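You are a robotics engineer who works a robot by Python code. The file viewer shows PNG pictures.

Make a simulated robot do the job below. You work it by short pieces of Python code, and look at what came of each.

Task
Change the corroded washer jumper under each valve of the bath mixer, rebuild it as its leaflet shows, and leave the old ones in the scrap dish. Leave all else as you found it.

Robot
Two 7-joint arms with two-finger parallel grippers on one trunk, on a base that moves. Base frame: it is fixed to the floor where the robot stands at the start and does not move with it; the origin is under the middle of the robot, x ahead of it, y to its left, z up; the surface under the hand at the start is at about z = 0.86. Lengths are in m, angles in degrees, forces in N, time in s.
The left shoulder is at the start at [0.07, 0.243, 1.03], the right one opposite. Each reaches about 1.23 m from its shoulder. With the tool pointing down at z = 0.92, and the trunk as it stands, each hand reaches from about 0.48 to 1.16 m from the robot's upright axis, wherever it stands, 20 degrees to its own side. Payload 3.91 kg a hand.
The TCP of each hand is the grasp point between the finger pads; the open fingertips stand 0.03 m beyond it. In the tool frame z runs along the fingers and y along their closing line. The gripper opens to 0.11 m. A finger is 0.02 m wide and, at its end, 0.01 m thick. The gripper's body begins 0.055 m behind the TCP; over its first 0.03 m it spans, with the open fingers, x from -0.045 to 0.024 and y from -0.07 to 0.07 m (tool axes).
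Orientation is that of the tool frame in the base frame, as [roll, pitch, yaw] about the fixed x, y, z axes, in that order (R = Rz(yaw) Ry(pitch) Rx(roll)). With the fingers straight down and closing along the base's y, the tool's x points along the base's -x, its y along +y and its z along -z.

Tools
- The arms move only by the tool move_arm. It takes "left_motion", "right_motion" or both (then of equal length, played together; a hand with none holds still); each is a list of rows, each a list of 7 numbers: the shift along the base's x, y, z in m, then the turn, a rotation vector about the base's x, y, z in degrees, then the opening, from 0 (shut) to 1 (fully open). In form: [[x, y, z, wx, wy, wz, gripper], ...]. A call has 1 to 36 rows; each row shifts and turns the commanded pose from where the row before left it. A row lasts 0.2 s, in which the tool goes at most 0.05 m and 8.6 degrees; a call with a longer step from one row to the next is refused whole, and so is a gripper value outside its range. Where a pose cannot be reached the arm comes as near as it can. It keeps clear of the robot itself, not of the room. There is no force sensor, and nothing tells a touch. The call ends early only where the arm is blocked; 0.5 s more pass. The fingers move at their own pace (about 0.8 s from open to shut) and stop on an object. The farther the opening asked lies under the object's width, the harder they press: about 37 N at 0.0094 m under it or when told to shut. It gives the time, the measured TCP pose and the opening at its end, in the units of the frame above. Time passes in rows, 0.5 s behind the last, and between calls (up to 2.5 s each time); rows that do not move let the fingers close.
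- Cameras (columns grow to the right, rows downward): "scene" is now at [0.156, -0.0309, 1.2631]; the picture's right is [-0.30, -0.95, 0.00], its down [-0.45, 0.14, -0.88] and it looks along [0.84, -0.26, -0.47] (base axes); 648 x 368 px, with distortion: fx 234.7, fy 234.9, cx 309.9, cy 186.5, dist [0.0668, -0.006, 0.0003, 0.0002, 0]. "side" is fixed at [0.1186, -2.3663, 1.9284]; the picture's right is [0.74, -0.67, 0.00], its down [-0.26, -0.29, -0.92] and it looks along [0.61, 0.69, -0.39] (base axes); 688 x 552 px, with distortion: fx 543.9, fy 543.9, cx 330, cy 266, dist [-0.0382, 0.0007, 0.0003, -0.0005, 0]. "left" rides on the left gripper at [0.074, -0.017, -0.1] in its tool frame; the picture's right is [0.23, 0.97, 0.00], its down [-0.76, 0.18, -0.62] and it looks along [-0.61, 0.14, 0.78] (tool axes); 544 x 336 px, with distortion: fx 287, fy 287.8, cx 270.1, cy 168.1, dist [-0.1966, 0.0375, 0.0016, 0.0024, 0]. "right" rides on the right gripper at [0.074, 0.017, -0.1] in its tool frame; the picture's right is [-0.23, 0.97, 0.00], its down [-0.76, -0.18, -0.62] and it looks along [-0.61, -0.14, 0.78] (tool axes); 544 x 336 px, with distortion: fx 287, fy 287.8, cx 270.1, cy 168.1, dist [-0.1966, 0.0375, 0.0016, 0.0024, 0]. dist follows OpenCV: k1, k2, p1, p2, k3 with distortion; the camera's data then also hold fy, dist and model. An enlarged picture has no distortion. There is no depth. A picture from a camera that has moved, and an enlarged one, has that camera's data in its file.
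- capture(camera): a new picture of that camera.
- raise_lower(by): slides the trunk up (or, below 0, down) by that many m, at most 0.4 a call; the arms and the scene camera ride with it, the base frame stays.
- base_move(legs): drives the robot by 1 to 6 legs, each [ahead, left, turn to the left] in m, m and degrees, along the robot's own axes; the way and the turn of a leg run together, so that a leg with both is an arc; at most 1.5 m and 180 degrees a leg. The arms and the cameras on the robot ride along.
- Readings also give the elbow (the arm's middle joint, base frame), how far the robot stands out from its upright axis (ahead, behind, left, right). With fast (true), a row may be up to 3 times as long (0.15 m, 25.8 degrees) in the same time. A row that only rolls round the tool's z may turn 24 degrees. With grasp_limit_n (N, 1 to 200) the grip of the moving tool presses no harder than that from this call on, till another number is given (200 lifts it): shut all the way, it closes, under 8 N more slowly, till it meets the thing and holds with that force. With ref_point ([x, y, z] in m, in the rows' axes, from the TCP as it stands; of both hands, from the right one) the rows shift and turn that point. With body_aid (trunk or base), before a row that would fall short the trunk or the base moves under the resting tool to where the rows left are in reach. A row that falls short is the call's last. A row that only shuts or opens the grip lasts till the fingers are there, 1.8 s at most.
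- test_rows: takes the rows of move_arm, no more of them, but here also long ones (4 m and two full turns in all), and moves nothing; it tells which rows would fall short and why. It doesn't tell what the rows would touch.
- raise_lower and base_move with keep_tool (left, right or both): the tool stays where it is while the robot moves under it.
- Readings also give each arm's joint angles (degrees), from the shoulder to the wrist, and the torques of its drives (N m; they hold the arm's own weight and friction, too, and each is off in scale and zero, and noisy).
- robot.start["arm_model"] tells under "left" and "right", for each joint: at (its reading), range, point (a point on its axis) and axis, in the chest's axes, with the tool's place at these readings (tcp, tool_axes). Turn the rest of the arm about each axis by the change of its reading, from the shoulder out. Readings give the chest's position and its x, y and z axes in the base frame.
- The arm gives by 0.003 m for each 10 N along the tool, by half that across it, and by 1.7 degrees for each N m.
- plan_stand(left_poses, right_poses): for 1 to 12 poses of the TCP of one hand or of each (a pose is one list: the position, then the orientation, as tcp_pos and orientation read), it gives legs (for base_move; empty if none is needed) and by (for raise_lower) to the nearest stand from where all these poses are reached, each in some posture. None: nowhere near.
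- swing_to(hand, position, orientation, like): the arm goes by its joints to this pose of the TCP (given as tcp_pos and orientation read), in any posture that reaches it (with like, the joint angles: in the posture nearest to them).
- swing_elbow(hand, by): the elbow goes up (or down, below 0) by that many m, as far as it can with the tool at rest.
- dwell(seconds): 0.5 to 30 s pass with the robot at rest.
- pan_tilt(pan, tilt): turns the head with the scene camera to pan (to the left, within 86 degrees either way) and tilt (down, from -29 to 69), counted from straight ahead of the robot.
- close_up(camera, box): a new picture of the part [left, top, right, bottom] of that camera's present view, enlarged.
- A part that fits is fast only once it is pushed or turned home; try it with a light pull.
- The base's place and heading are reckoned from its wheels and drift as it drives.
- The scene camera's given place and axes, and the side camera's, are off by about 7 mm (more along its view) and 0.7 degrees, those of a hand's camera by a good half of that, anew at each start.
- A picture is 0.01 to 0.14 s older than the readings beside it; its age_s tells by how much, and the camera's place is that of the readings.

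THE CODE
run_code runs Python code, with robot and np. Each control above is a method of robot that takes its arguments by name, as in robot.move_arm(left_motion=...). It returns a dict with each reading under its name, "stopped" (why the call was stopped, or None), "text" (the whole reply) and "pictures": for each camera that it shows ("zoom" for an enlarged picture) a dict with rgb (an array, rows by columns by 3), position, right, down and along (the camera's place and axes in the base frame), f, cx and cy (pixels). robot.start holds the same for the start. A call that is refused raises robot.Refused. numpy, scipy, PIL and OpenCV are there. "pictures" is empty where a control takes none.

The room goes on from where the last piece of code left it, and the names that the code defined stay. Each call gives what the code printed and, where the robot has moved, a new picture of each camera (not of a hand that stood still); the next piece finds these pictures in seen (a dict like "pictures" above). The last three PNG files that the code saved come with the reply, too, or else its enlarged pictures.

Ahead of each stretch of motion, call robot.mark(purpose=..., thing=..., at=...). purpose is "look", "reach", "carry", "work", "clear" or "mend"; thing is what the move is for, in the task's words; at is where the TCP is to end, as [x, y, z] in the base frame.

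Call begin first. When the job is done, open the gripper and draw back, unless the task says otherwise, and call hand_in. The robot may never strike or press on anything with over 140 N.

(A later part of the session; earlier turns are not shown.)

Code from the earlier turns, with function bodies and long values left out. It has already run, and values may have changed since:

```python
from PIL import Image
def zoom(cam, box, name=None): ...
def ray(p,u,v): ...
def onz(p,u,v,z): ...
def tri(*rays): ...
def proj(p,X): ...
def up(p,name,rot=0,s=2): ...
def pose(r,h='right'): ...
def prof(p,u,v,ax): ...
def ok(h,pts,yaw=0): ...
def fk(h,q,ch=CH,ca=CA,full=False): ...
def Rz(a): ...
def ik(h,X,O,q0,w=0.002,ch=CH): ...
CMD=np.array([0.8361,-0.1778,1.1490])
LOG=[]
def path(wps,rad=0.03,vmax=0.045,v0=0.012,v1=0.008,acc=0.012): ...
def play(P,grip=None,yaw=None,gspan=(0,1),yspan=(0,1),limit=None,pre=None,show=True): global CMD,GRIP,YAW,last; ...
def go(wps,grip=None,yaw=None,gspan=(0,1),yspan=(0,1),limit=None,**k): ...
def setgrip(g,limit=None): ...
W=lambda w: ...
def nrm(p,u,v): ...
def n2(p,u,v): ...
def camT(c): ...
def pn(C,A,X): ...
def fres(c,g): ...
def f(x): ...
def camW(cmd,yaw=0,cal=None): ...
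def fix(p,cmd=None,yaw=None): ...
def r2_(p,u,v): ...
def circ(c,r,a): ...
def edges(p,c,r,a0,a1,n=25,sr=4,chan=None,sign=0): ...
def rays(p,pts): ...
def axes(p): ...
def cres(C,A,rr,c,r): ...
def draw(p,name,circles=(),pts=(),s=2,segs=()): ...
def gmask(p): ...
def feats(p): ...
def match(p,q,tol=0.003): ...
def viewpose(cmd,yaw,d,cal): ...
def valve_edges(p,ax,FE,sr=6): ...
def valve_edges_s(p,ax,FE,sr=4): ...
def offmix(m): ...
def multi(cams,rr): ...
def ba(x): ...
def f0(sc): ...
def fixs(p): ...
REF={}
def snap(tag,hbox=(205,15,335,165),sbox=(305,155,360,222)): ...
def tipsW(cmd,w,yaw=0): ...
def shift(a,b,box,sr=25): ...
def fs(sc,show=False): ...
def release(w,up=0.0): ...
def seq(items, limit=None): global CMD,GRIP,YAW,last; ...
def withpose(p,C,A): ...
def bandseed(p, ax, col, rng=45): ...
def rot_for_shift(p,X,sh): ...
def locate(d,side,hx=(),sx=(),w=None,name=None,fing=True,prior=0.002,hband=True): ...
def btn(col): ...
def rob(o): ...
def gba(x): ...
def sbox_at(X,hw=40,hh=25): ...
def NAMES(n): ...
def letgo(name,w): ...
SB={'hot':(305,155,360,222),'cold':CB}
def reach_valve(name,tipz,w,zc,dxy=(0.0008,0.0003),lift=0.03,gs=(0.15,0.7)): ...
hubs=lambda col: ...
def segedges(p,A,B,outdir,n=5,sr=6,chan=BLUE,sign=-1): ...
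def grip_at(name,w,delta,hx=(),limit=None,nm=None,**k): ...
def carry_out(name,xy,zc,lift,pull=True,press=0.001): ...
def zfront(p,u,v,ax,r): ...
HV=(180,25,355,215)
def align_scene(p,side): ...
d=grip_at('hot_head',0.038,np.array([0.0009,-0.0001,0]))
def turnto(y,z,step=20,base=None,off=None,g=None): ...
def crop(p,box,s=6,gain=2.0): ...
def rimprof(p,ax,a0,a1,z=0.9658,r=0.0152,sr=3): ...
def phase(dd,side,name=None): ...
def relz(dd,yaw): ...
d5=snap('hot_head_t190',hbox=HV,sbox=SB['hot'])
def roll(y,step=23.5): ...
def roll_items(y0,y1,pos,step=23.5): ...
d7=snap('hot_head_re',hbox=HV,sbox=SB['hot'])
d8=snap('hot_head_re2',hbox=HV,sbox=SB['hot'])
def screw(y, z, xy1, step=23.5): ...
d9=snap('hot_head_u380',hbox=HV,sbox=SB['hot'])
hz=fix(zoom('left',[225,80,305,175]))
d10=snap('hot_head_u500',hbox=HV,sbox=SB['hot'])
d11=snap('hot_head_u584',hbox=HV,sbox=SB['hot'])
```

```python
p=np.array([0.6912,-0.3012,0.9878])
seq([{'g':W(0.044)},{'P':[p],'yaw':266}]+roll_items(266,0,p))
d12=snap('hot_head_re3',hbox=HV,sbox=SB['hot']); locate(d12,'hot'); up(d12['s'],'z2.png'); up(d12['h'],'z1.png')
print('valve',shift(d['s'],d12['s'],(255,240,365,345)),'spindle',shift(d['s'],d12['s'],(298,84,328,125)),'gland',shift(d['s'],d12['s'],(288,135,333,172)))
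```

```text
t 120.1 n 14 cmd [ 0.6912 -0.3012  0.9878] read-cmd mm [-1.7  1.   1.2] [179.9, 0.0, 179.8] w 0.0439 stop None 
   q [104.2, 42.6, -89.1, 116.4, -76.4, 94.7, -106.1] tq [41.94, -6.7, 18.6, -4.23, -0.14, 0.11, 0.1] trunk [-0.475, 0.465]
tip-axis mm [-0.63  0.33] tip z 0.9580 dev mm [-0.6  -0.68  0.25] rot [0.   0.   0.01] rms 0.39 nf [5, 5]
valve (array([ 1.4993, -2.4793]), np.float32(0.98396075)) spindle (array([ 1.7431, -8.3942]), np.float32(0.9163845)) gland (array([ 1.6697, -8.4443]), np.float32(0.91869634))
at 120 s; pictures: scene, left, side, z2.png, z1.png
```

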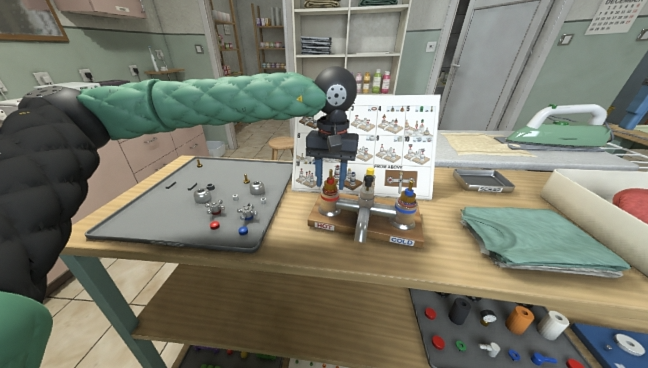

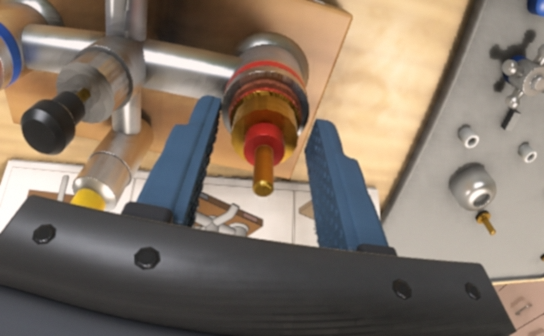

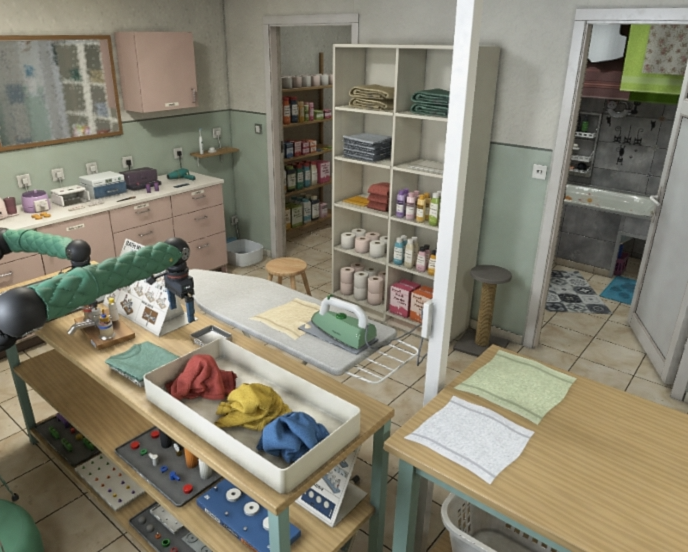

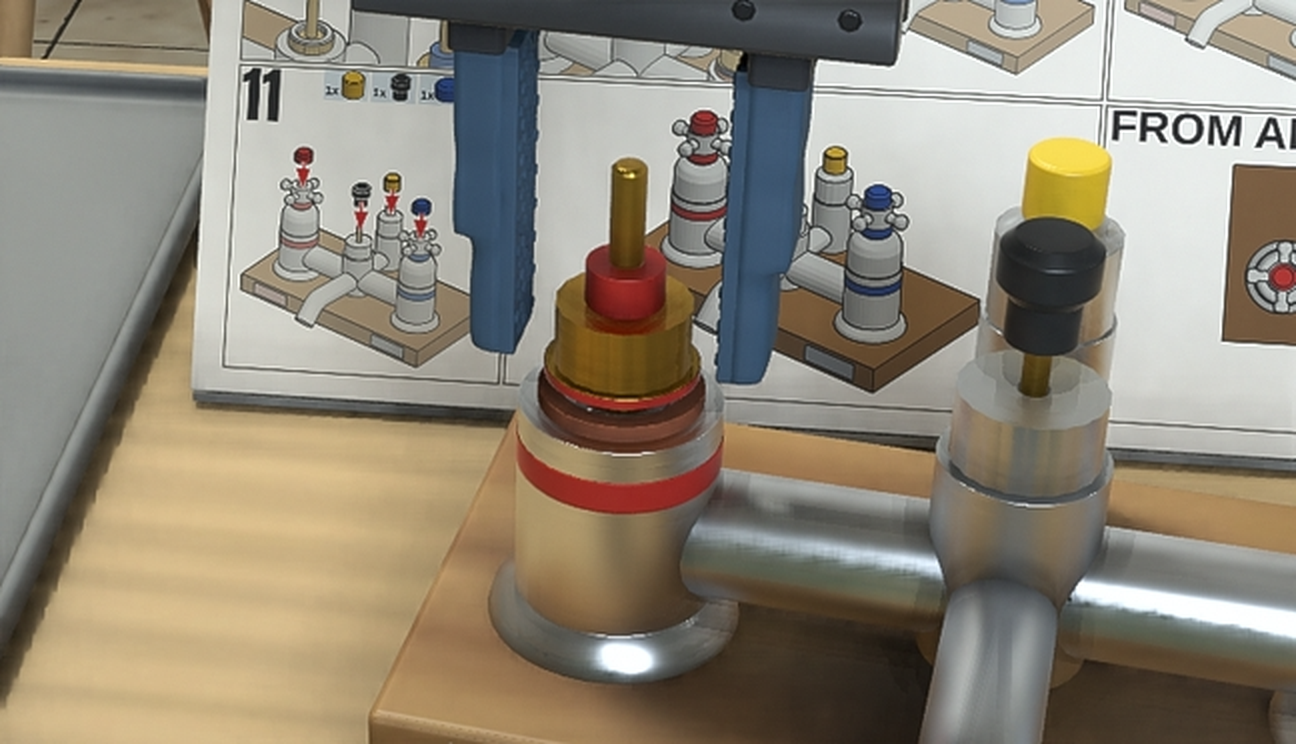

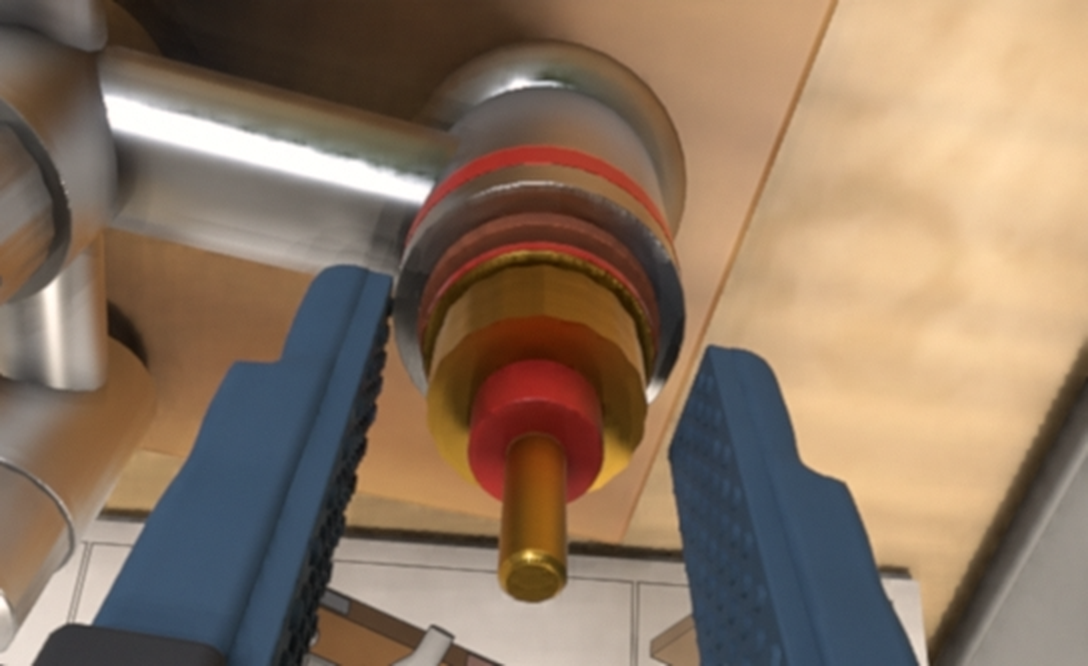

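```python
d13=grip_at('hot_head3',0.038,np.array([0.0006,-0.0003,-0.0008])) if False else None
p=CMD+[0.0006,-0.0003,-0.0008]
seq([{'P':[p],'g':W(0.038)},{'P':[p],'g':W(0.038)},{'g':0}])
d13=snap('hot_head_top',hbox=HV,sbox=SB['hot']); locate(d13,'hot')
play([CMD+[0,0,z] for z in (0.002,0.005)])
d14=snap('hot_head_top_pull',hbox=HV,sbox=SB['hot']); locate(d14,'hot'); up(d14['s'],'z2.png'); up(d14['h'],'z1.png')
print('valve',shift(d['s'],d14['s'],(255,240,365,345)),'spindle',shift(d['s'],d14['s'],(298,84,328,125)),'gland',shift(d['s'],d14['s'],(288,135,333,172)))
```

```text
t 120.9 n 3 cmd [ 0.6918 -0.3015  0.987 ] read-cmd mm [-0.5  1.  -0.2] [179.7, -0.1, -179.8] w 0.0299 stop None 
   q [104.2, 42.6, -89.2, 116.2, -76.5, 94.7, -105.7] tq [43.46, -6.46, 19.19, -4.76, -0.12, -0.33, 0.18] trunk [-0.475, 0.465]
tip-axis mm [0.02 0.37] tip z 0.9577 dev mm [-0.55 -0.34  0.75] rot [-0.01  0.01  0.01] rms 0.38 nf [5, 5]
t 121.6 n 2 cmd [ 0.6918 -0.3015  0.992 ] read-cmd mm [-0.1  1.  -5.1] [179.7, -0.2, -179.9] w 0.0299 stop None 
   q [104.7, 42.6, -89.8, 116.2, -76.1, 94.4, -105.9] tq [49.19, -6.03, 25.39, -5.8, -0.43, 0.21, 0.09] trunk [-0.475, 0.465]
tip-axis mm [-0.07  0.37] tip z 0.9579 dev mm [-0.63 -0.35 -4.1 ] rot [-0.01  0.02  0.01] rms 0.44 nf [5, 5]
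valve (array([ 1.4838, -2.6489]), np.float32(0.9850099)) spindle (array([ 2.0131, -8.7651]), np.float32(0.93005705)) gland (array([ 1.9546, -8.6364]), np.float32(0.95733756))
at 122 s; pictures: scene, left, side, z2.png, z1.png
```

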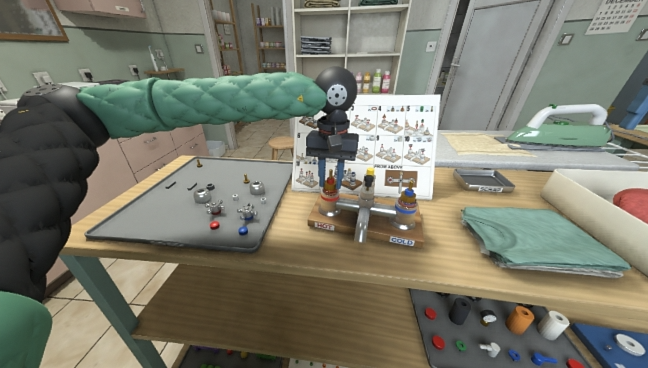

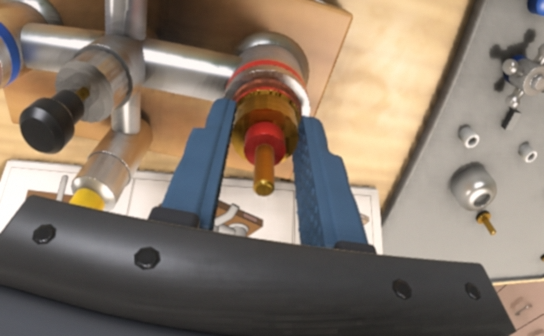

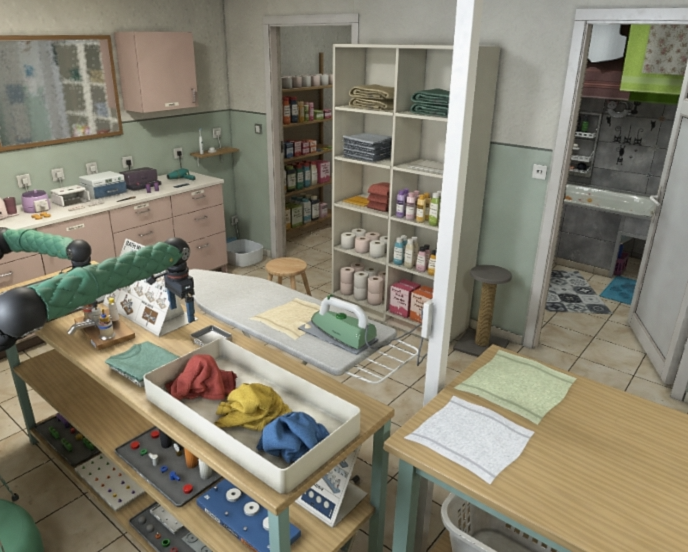

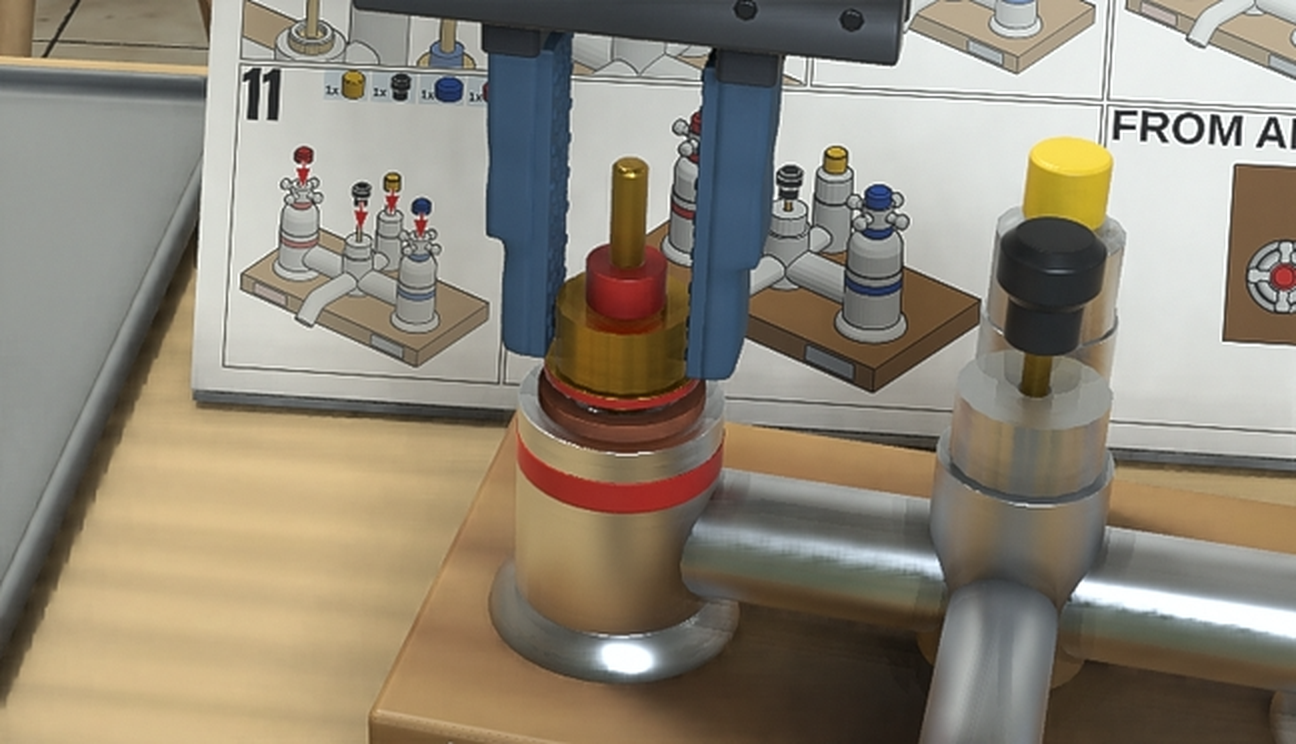

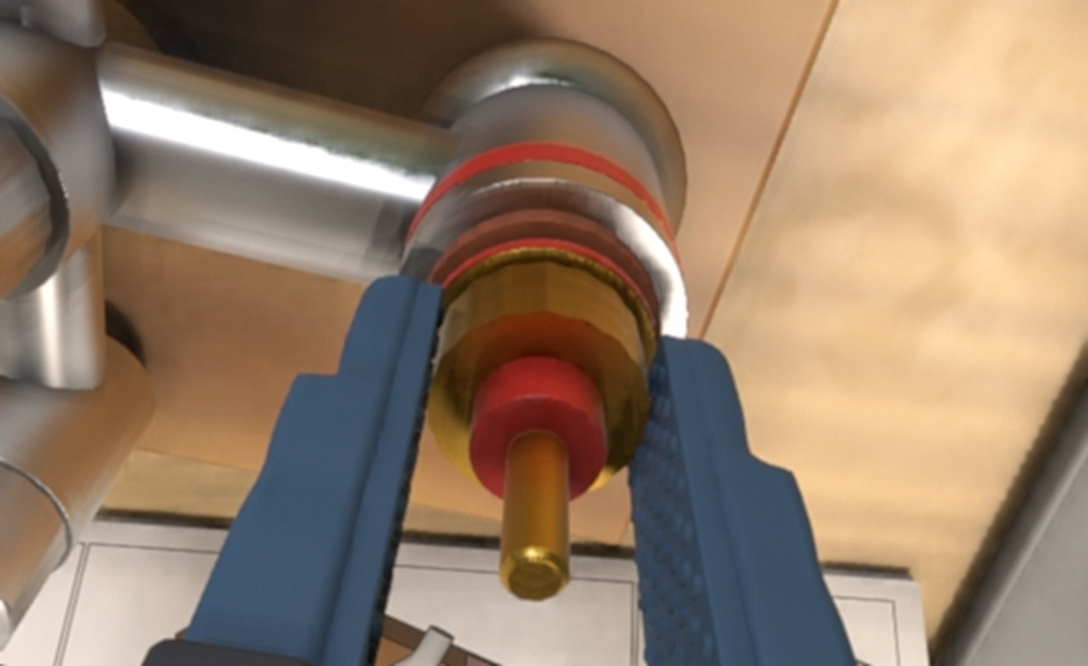

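```python
screw(100,0.9902,(0.6914,-0.3022))
d15=snap('hot_head_u684',hbox=HV,sbox=SB['hot']); up(d15['s'],'z1.png')
```

```text
t 123.0 n 5 cmd [ 0.6914 -0.3022  0.9902] read-cmd mm [-0.2  0.7 -2.3] [179.6, 0.2, -79.8] w 0.03 stop None 
   q [111.2, 42.2, -97.4, 115.9, -73.0, 89.6, -7.4] tq [47.0, -9.25, 22.93, -4.54, -0.43, -0.92, 0.0] trunk [-0.475, 0.465]
at 123 s; pictures: scene, left, side, z1.png
```

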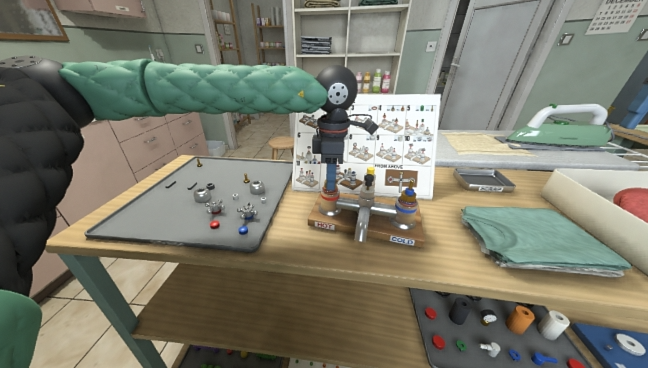

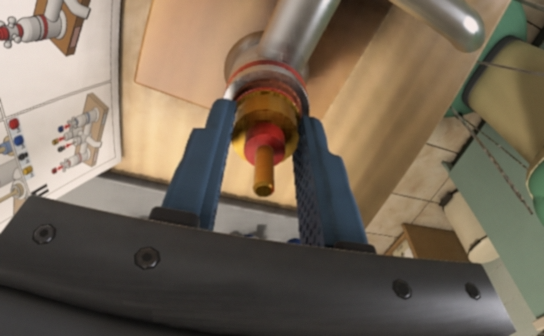

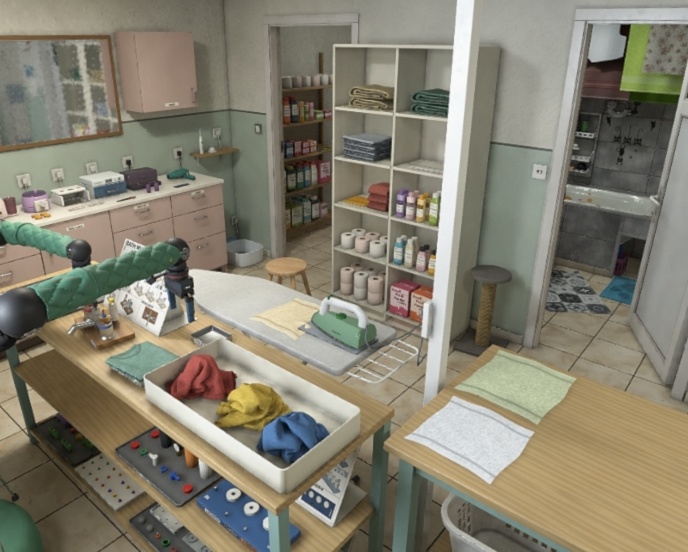

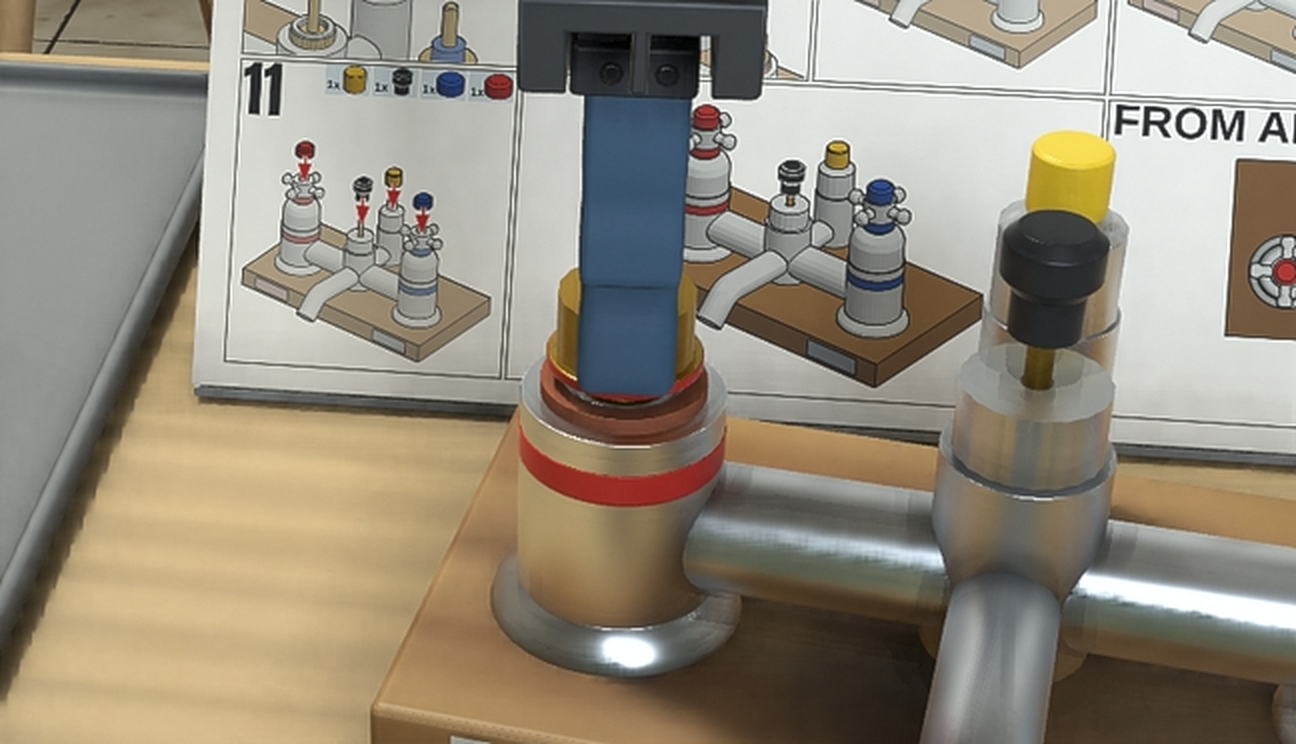

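```python
screw(190,0.9910,(0.6912,-0.3030))
d16=snap('hot_head_u774',hbox=HV,sbox=SB['hot']); up(d16['s'],'z1.png')
def rise(dd,ref=REF['hot_head_seated']):
    v=shift(ref['s'],dd['s'],(255,240,365,345)); a=shift(ref['s'],dd['s'],(298,84,328,125),35); b=shift(ref['s'],dd['s'],(288,135,333,172),35)
    print('rise mm spindle %.2f gland %.2f'%((v[0][1]-a[0][1])/2.08,(v[0][1]-b[0][1])/2.03),'dx',(a[0][0]-v[0][0]).round(2),a[1],b[1])
rise(d16)
```

```text
t 124.5 n 5 cmd [ 0.6912 -0.303   0.991 ] read-cmd mm [-1.5  3.4 -1.7] [-179.8, 0.2, 10.6] w 0.0299 stop None 
   q [117.9, 41.2, -105.4, 116.1, -70.2, 84.3, 81.4] tq [44.91, -11.78, 23.6, -5.51, 0.57, -1.59, -0.05] trunk [-0.475, 0.465]
rise mm spindle 4.01 gland 3.87 dx 0.73 0.90716445 0.93514186
at 124 s; pictures: scene, left, side, z1.png
```

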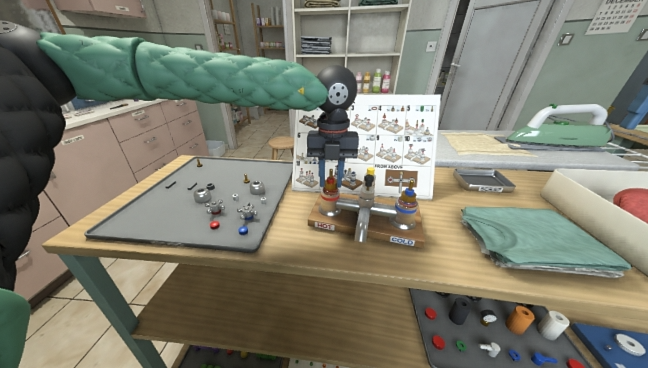

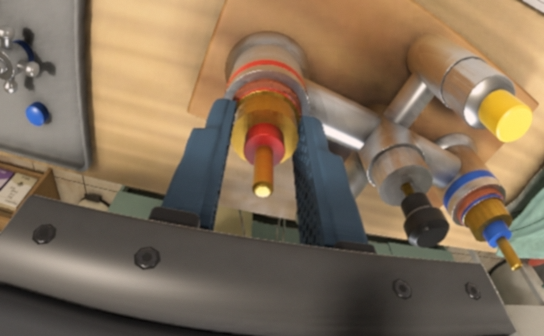

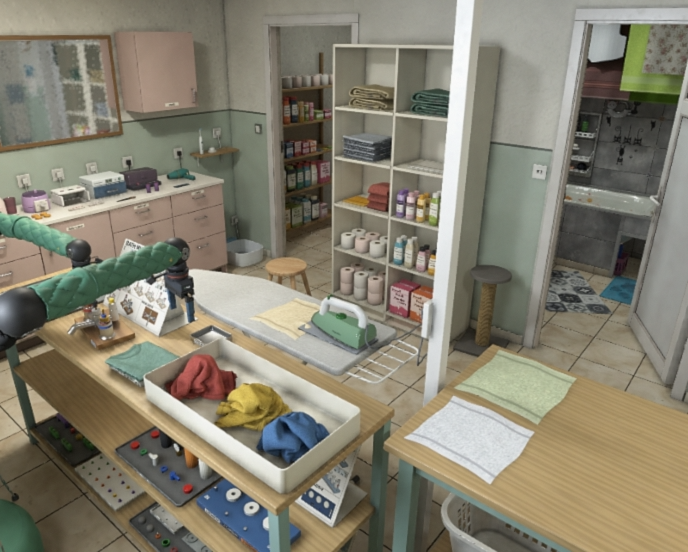

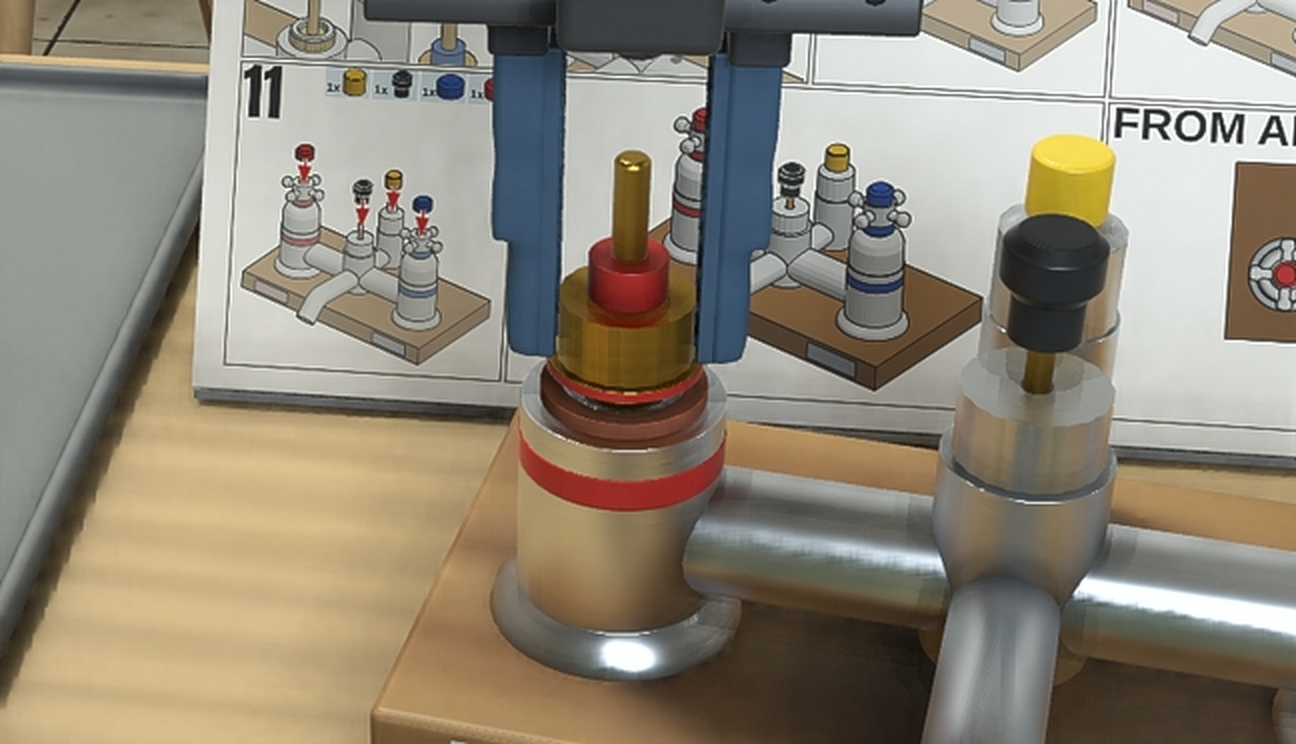

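```python
screw(274,0.9915,(0.6914,-0.3035))
d17=snap('hot_head_u858',hbox=HV,sbox=SB['hot']); up(d17['s'],'z1.png')
```

```text
t 126.1 n 5 cmd [ 0.6914 -0.3035  0.9915] read-cmd mm [-0.3  2.1 -0.9] [-179.9, -0.5, 94.6] w 0.0299 stop None 
   q [126.0, 38.9, -115.2, 116.2, -66.2, 77.9, 162.9] tq [43.02, -11.48, 21.45, -7.34, -0.2, -0.73, 0.03] trunk [-0.475, 0.465]
at 126 s; pictures: scene, left, side, z1.png
```

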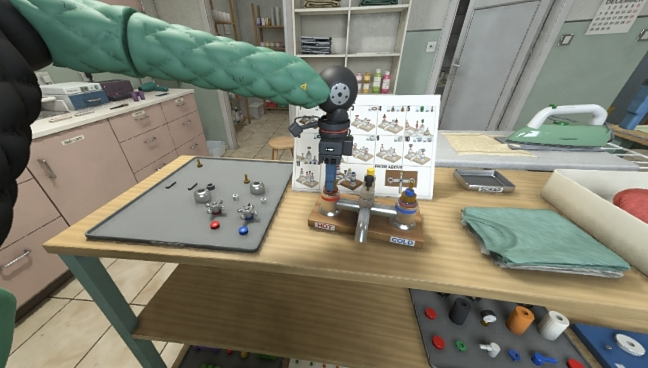

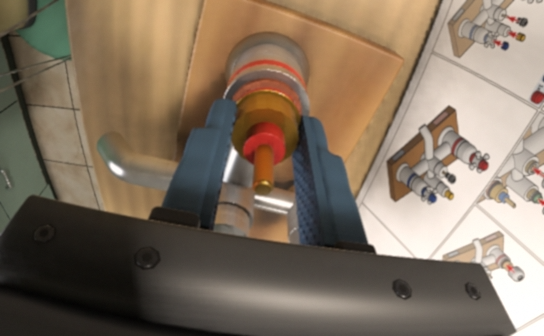

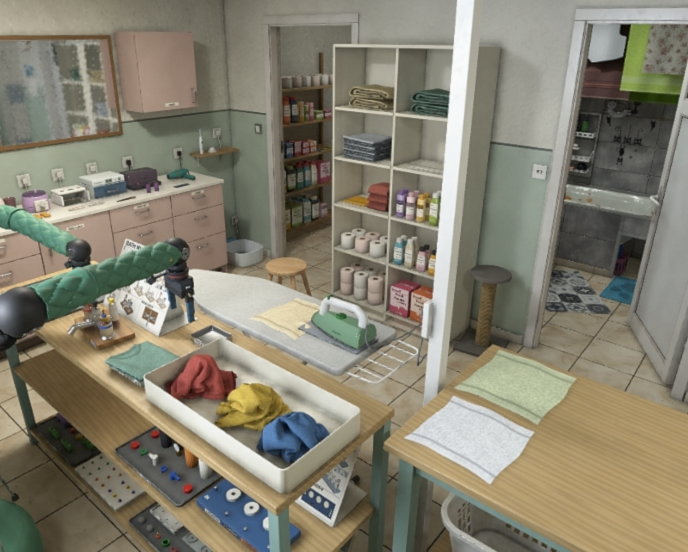

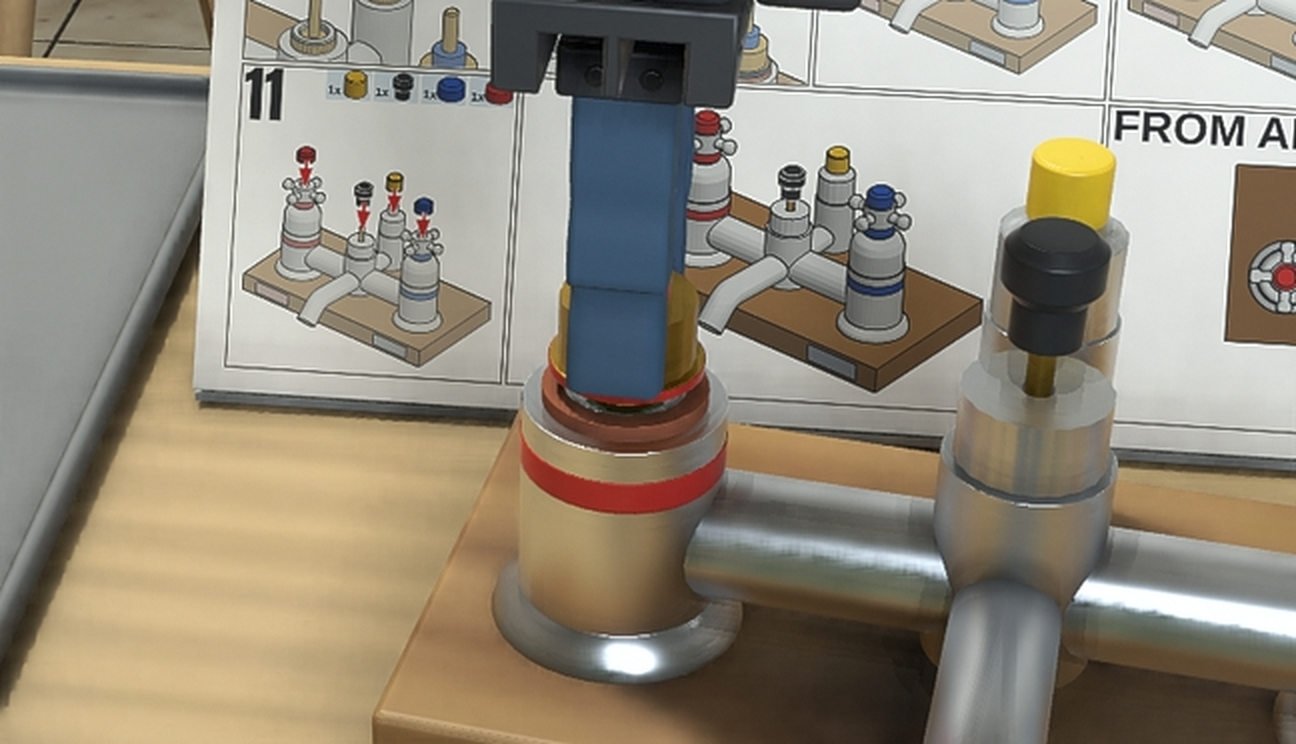

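```python
p=np.array([0.6914,-0.3011,0.9888])
seq([{'g':W(0.042)},{'P':[p],'yaw':266}]+roll_items(266,-52,p)+[{'P':[p]},{'g':0}])
screw(10,0.9918,(0.6917,-0.3016))
d18=snap('hot_head_u920',hbox=HV,sbox=SB['hot']); up(d18['s'],'z1.png'); rise(d18); locate(d18,'hot')
```

```text
t 130.7 n 18 cmd [ 0.6914 -0.3011  0.9888] read-cmd mm [-0.3 -0.4  1.3] [179.9, -0.2, 128.2] w 0.0301 stop None 
   q [101.3, 42.5, -85.8, 116.3, -77.6, 96.9, -157.3] tq [43.25, -4.83, 19.29, -2.18, -0.18, -0.28, 0.1] trunk [-0.475, 0.465]
t 131.9 n 4 cmd [ 0.6917 -0.3016  0.9918] read-cmd mm [-0.6  0.  -1.4] [179.7, -0.2, -169.8] w 0.0301 stop None 
   q [105.4, 42.5, -90.0, 116.0, -75.5, 94.3, -96.0] tq [46.8, -7.12, 23.4, -5.53, -0.39, 0.04, -0.13] trunk [-0.475, 0.465]
rise mm spindle 5.30 gland 4.92 dx 0.67 0.91288114 0.9112215
tip-axis mm [-0.23  0.24] tip z 0.9597 dev mm [-0.68 -0.37 -2.11] rot [-0.01  0.04  0.01] rms 0.50 nf [5, 5]
at 132 s; pictures: scene, left, side, z1.png
```

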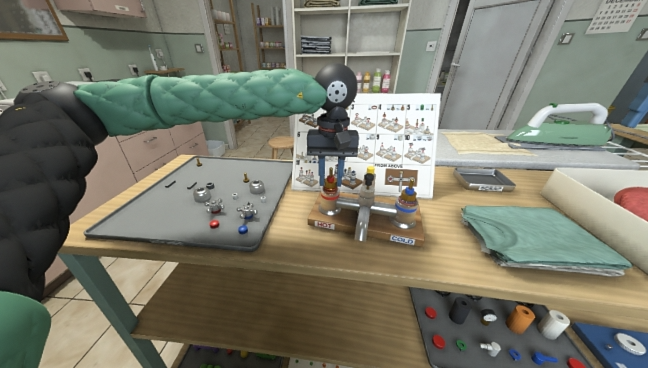

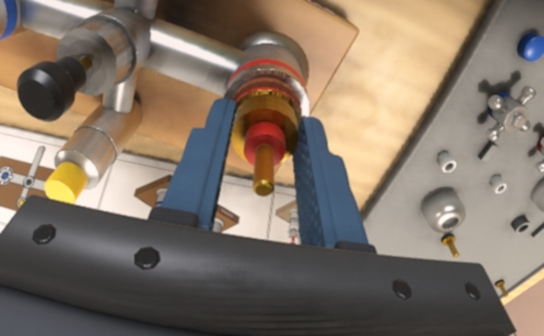

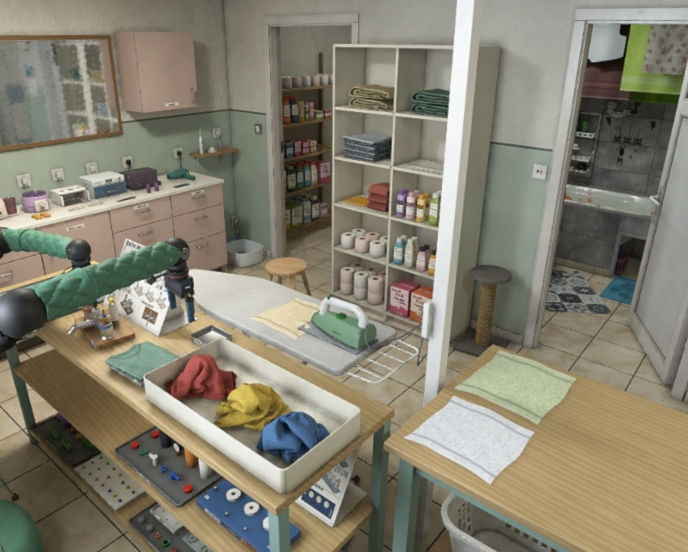

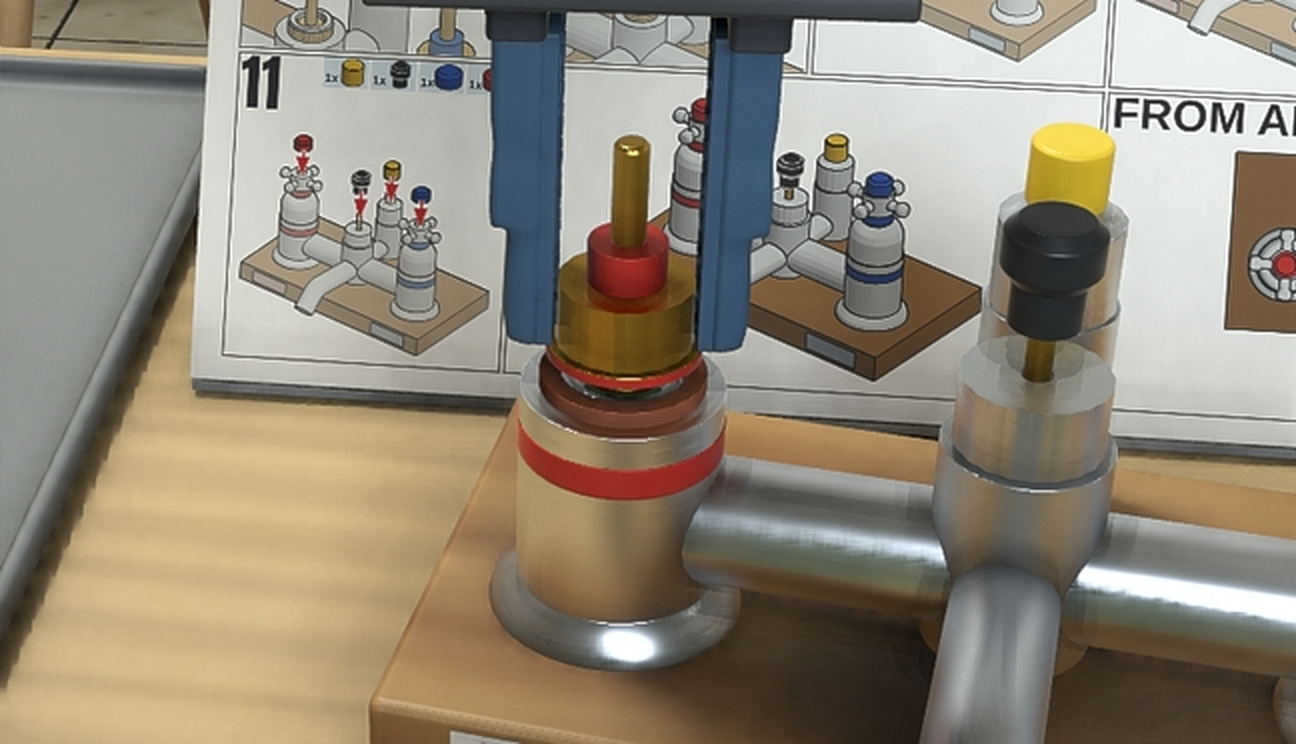

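```python
screw(100,0.9925,(0.6915,-0.3024))
d19=snap('hot_head_u1010',hbox=HV,sbox=SB['hot']); up(d19['s'],'z1.png')
if last['left_tcp_pos'][2]-CMD[2]<0.0005:
    screw(190,0.9932,(0.6912,-0.3032))
    d20=snap('hot_head_u1100',hbox=HV,sbox=SB['hot']); up(d20['s'],'z2.png'); rise(d20)
```

```text
t 133.4 n 5 cmd [ 0.6915 -0.3024  0.9925] read-cmd mm [-0.2  0.7 -1.6] [179.7, -0.1, -79.9] w 0.0301 stop None 
   q [111.3, 42.3, -97.5, 116.1, -73.1, 89.3, -7.4] tq [47.32, -10.17, 24.78, -7.07, 0.01, -1.06, 0.03] trunk [-0.475, 0.465]
t 135.1 n 5 cmd [ 0.6912 -0.3032  0.9932] read-cmd mm [0.5 0.9 1. ] [179.9, 0.0, 10.6] w 0.0301 stop None 
   q [118.8, 41.1, -105.9, 115.9, -69.6, 83.9, 81.0] tq [43.21, -7.53, 18.95, -4.65, -0.62, 0.02, 0.09] trunk [-0.475, 0.465]
rise mm spindle 9.29 gland 8.95 dx 4.47 0.8846497 0.90103984
at 135 s; pictures: scene, left, side, z1.png, z2.png
```

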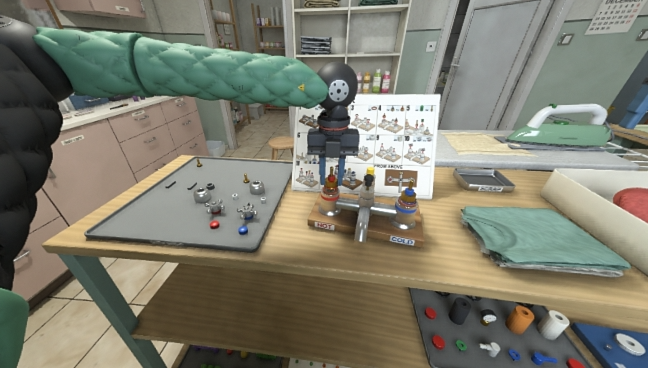

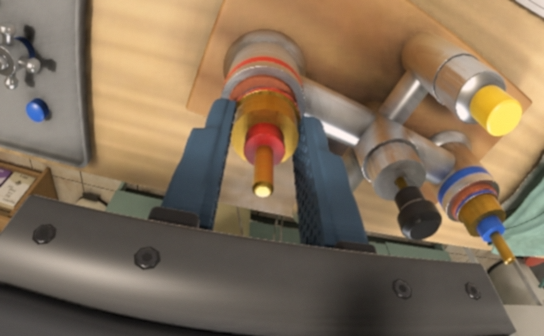

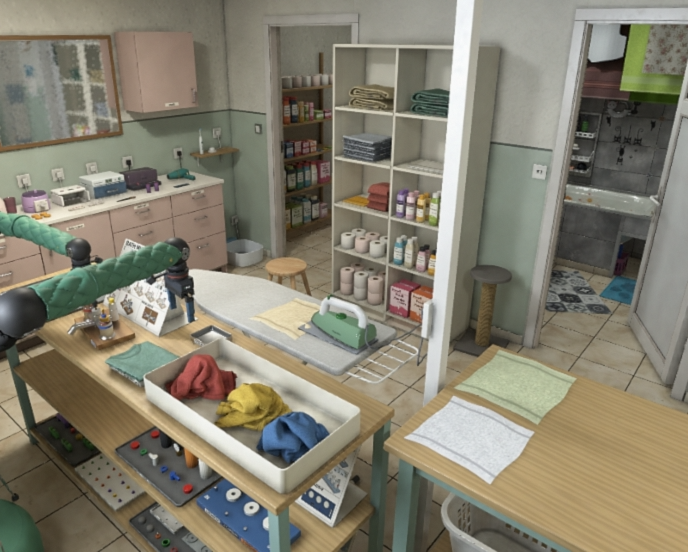

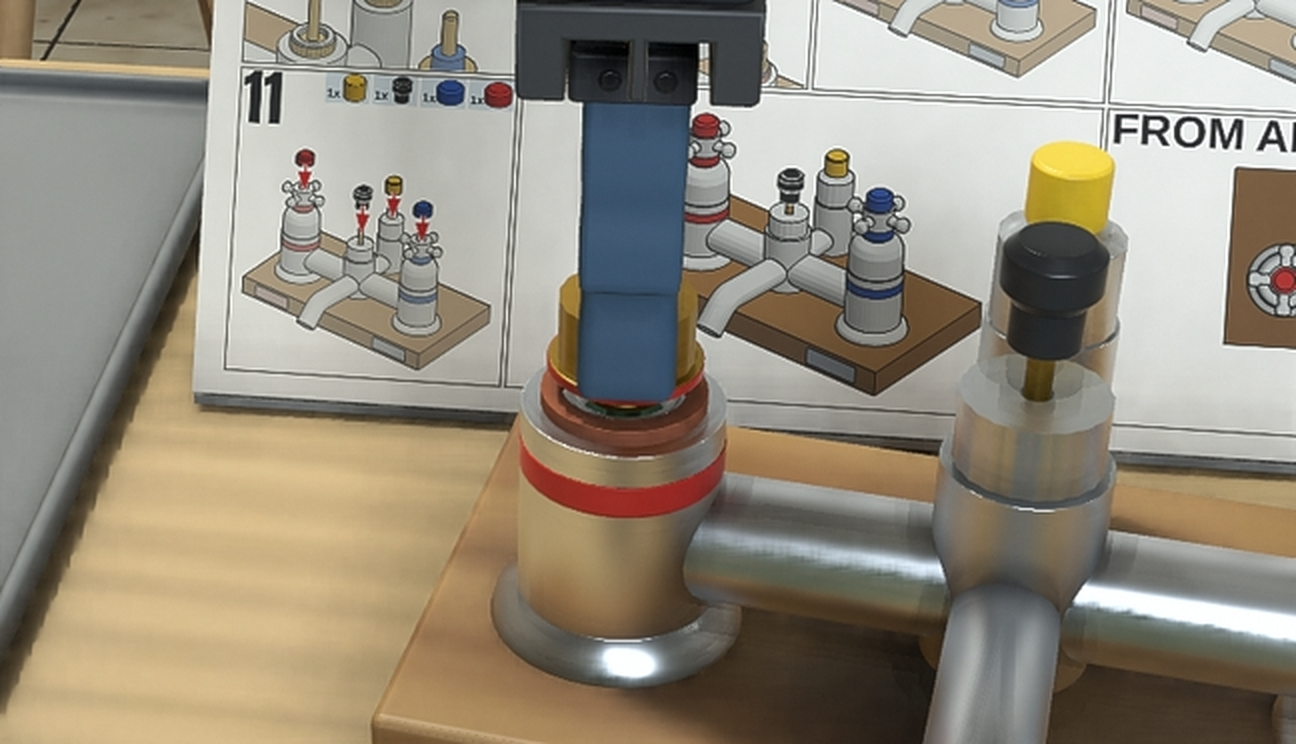

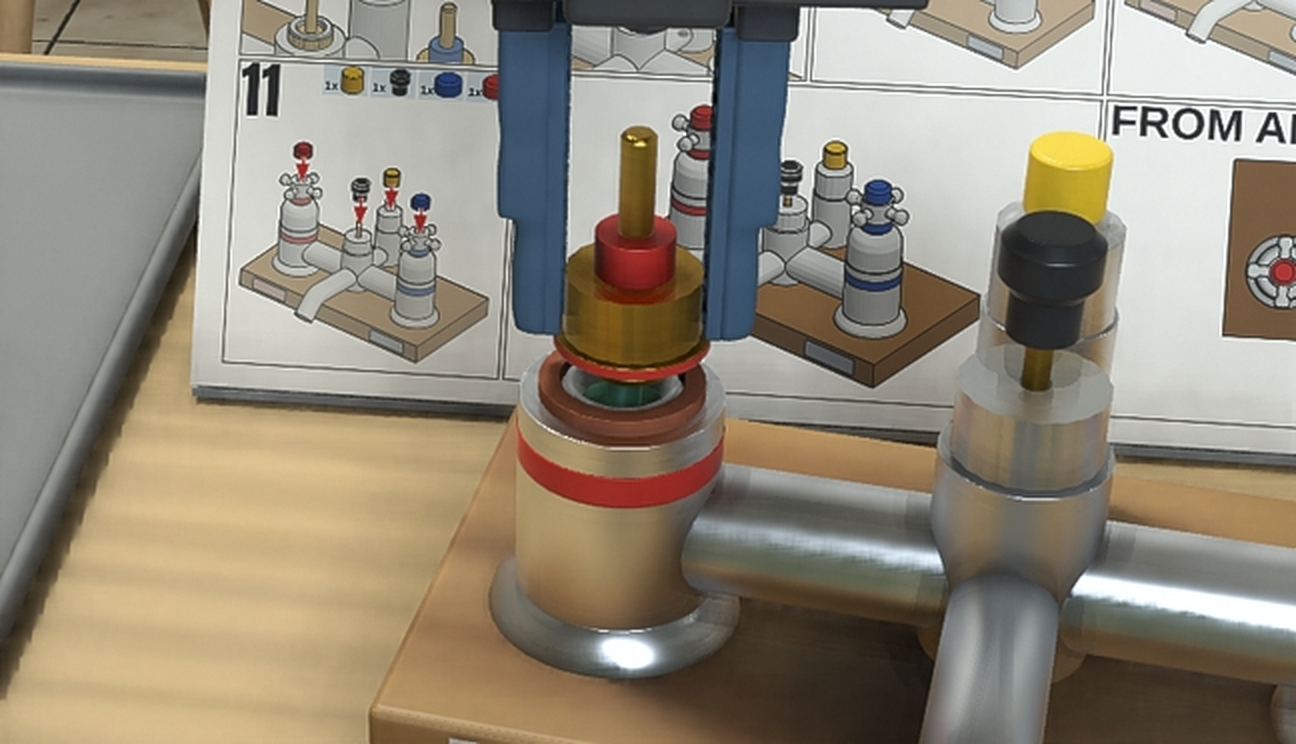

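```python
c=CMD.copy()
robot.mark(purpose='carry',thing=NAMES('hot_head'),at=list(c+[0,0.0018,0.03]))
play([c+[0,0.001,0.004],c+[0,0.0018,0.011],c+[0,0.0018,0.021],c+[0,0.0018,0.030]])
d21=snap('hot_head_off',hbox=HV,sbox=(305,148,360,222)); up(d21['s'],'z1.png'); up(d21['h'],'z2.png')
sz=zoom('scene',[315,168,350,205]); up(sz,'z3.png')
```

```text
t 136.5 n 4 cmd [ 0.6912 -0.3014  1.0232] read-cmd mm [0.1 0.7 1.5] [179.9, 0.0, 10.6] w 0.0301 stop None 
   q [120.2, 41.2, -104.4, 114.9, -67.6, 86.0, 80.3] tq [41.75, -7.57, 17.36, -4.67, -0.35, 0.03, 0.24] trunk [-0.475, 0.465]
at 136 s; pictures: scene, left, side, z1.png, z2.png, z3.png
```

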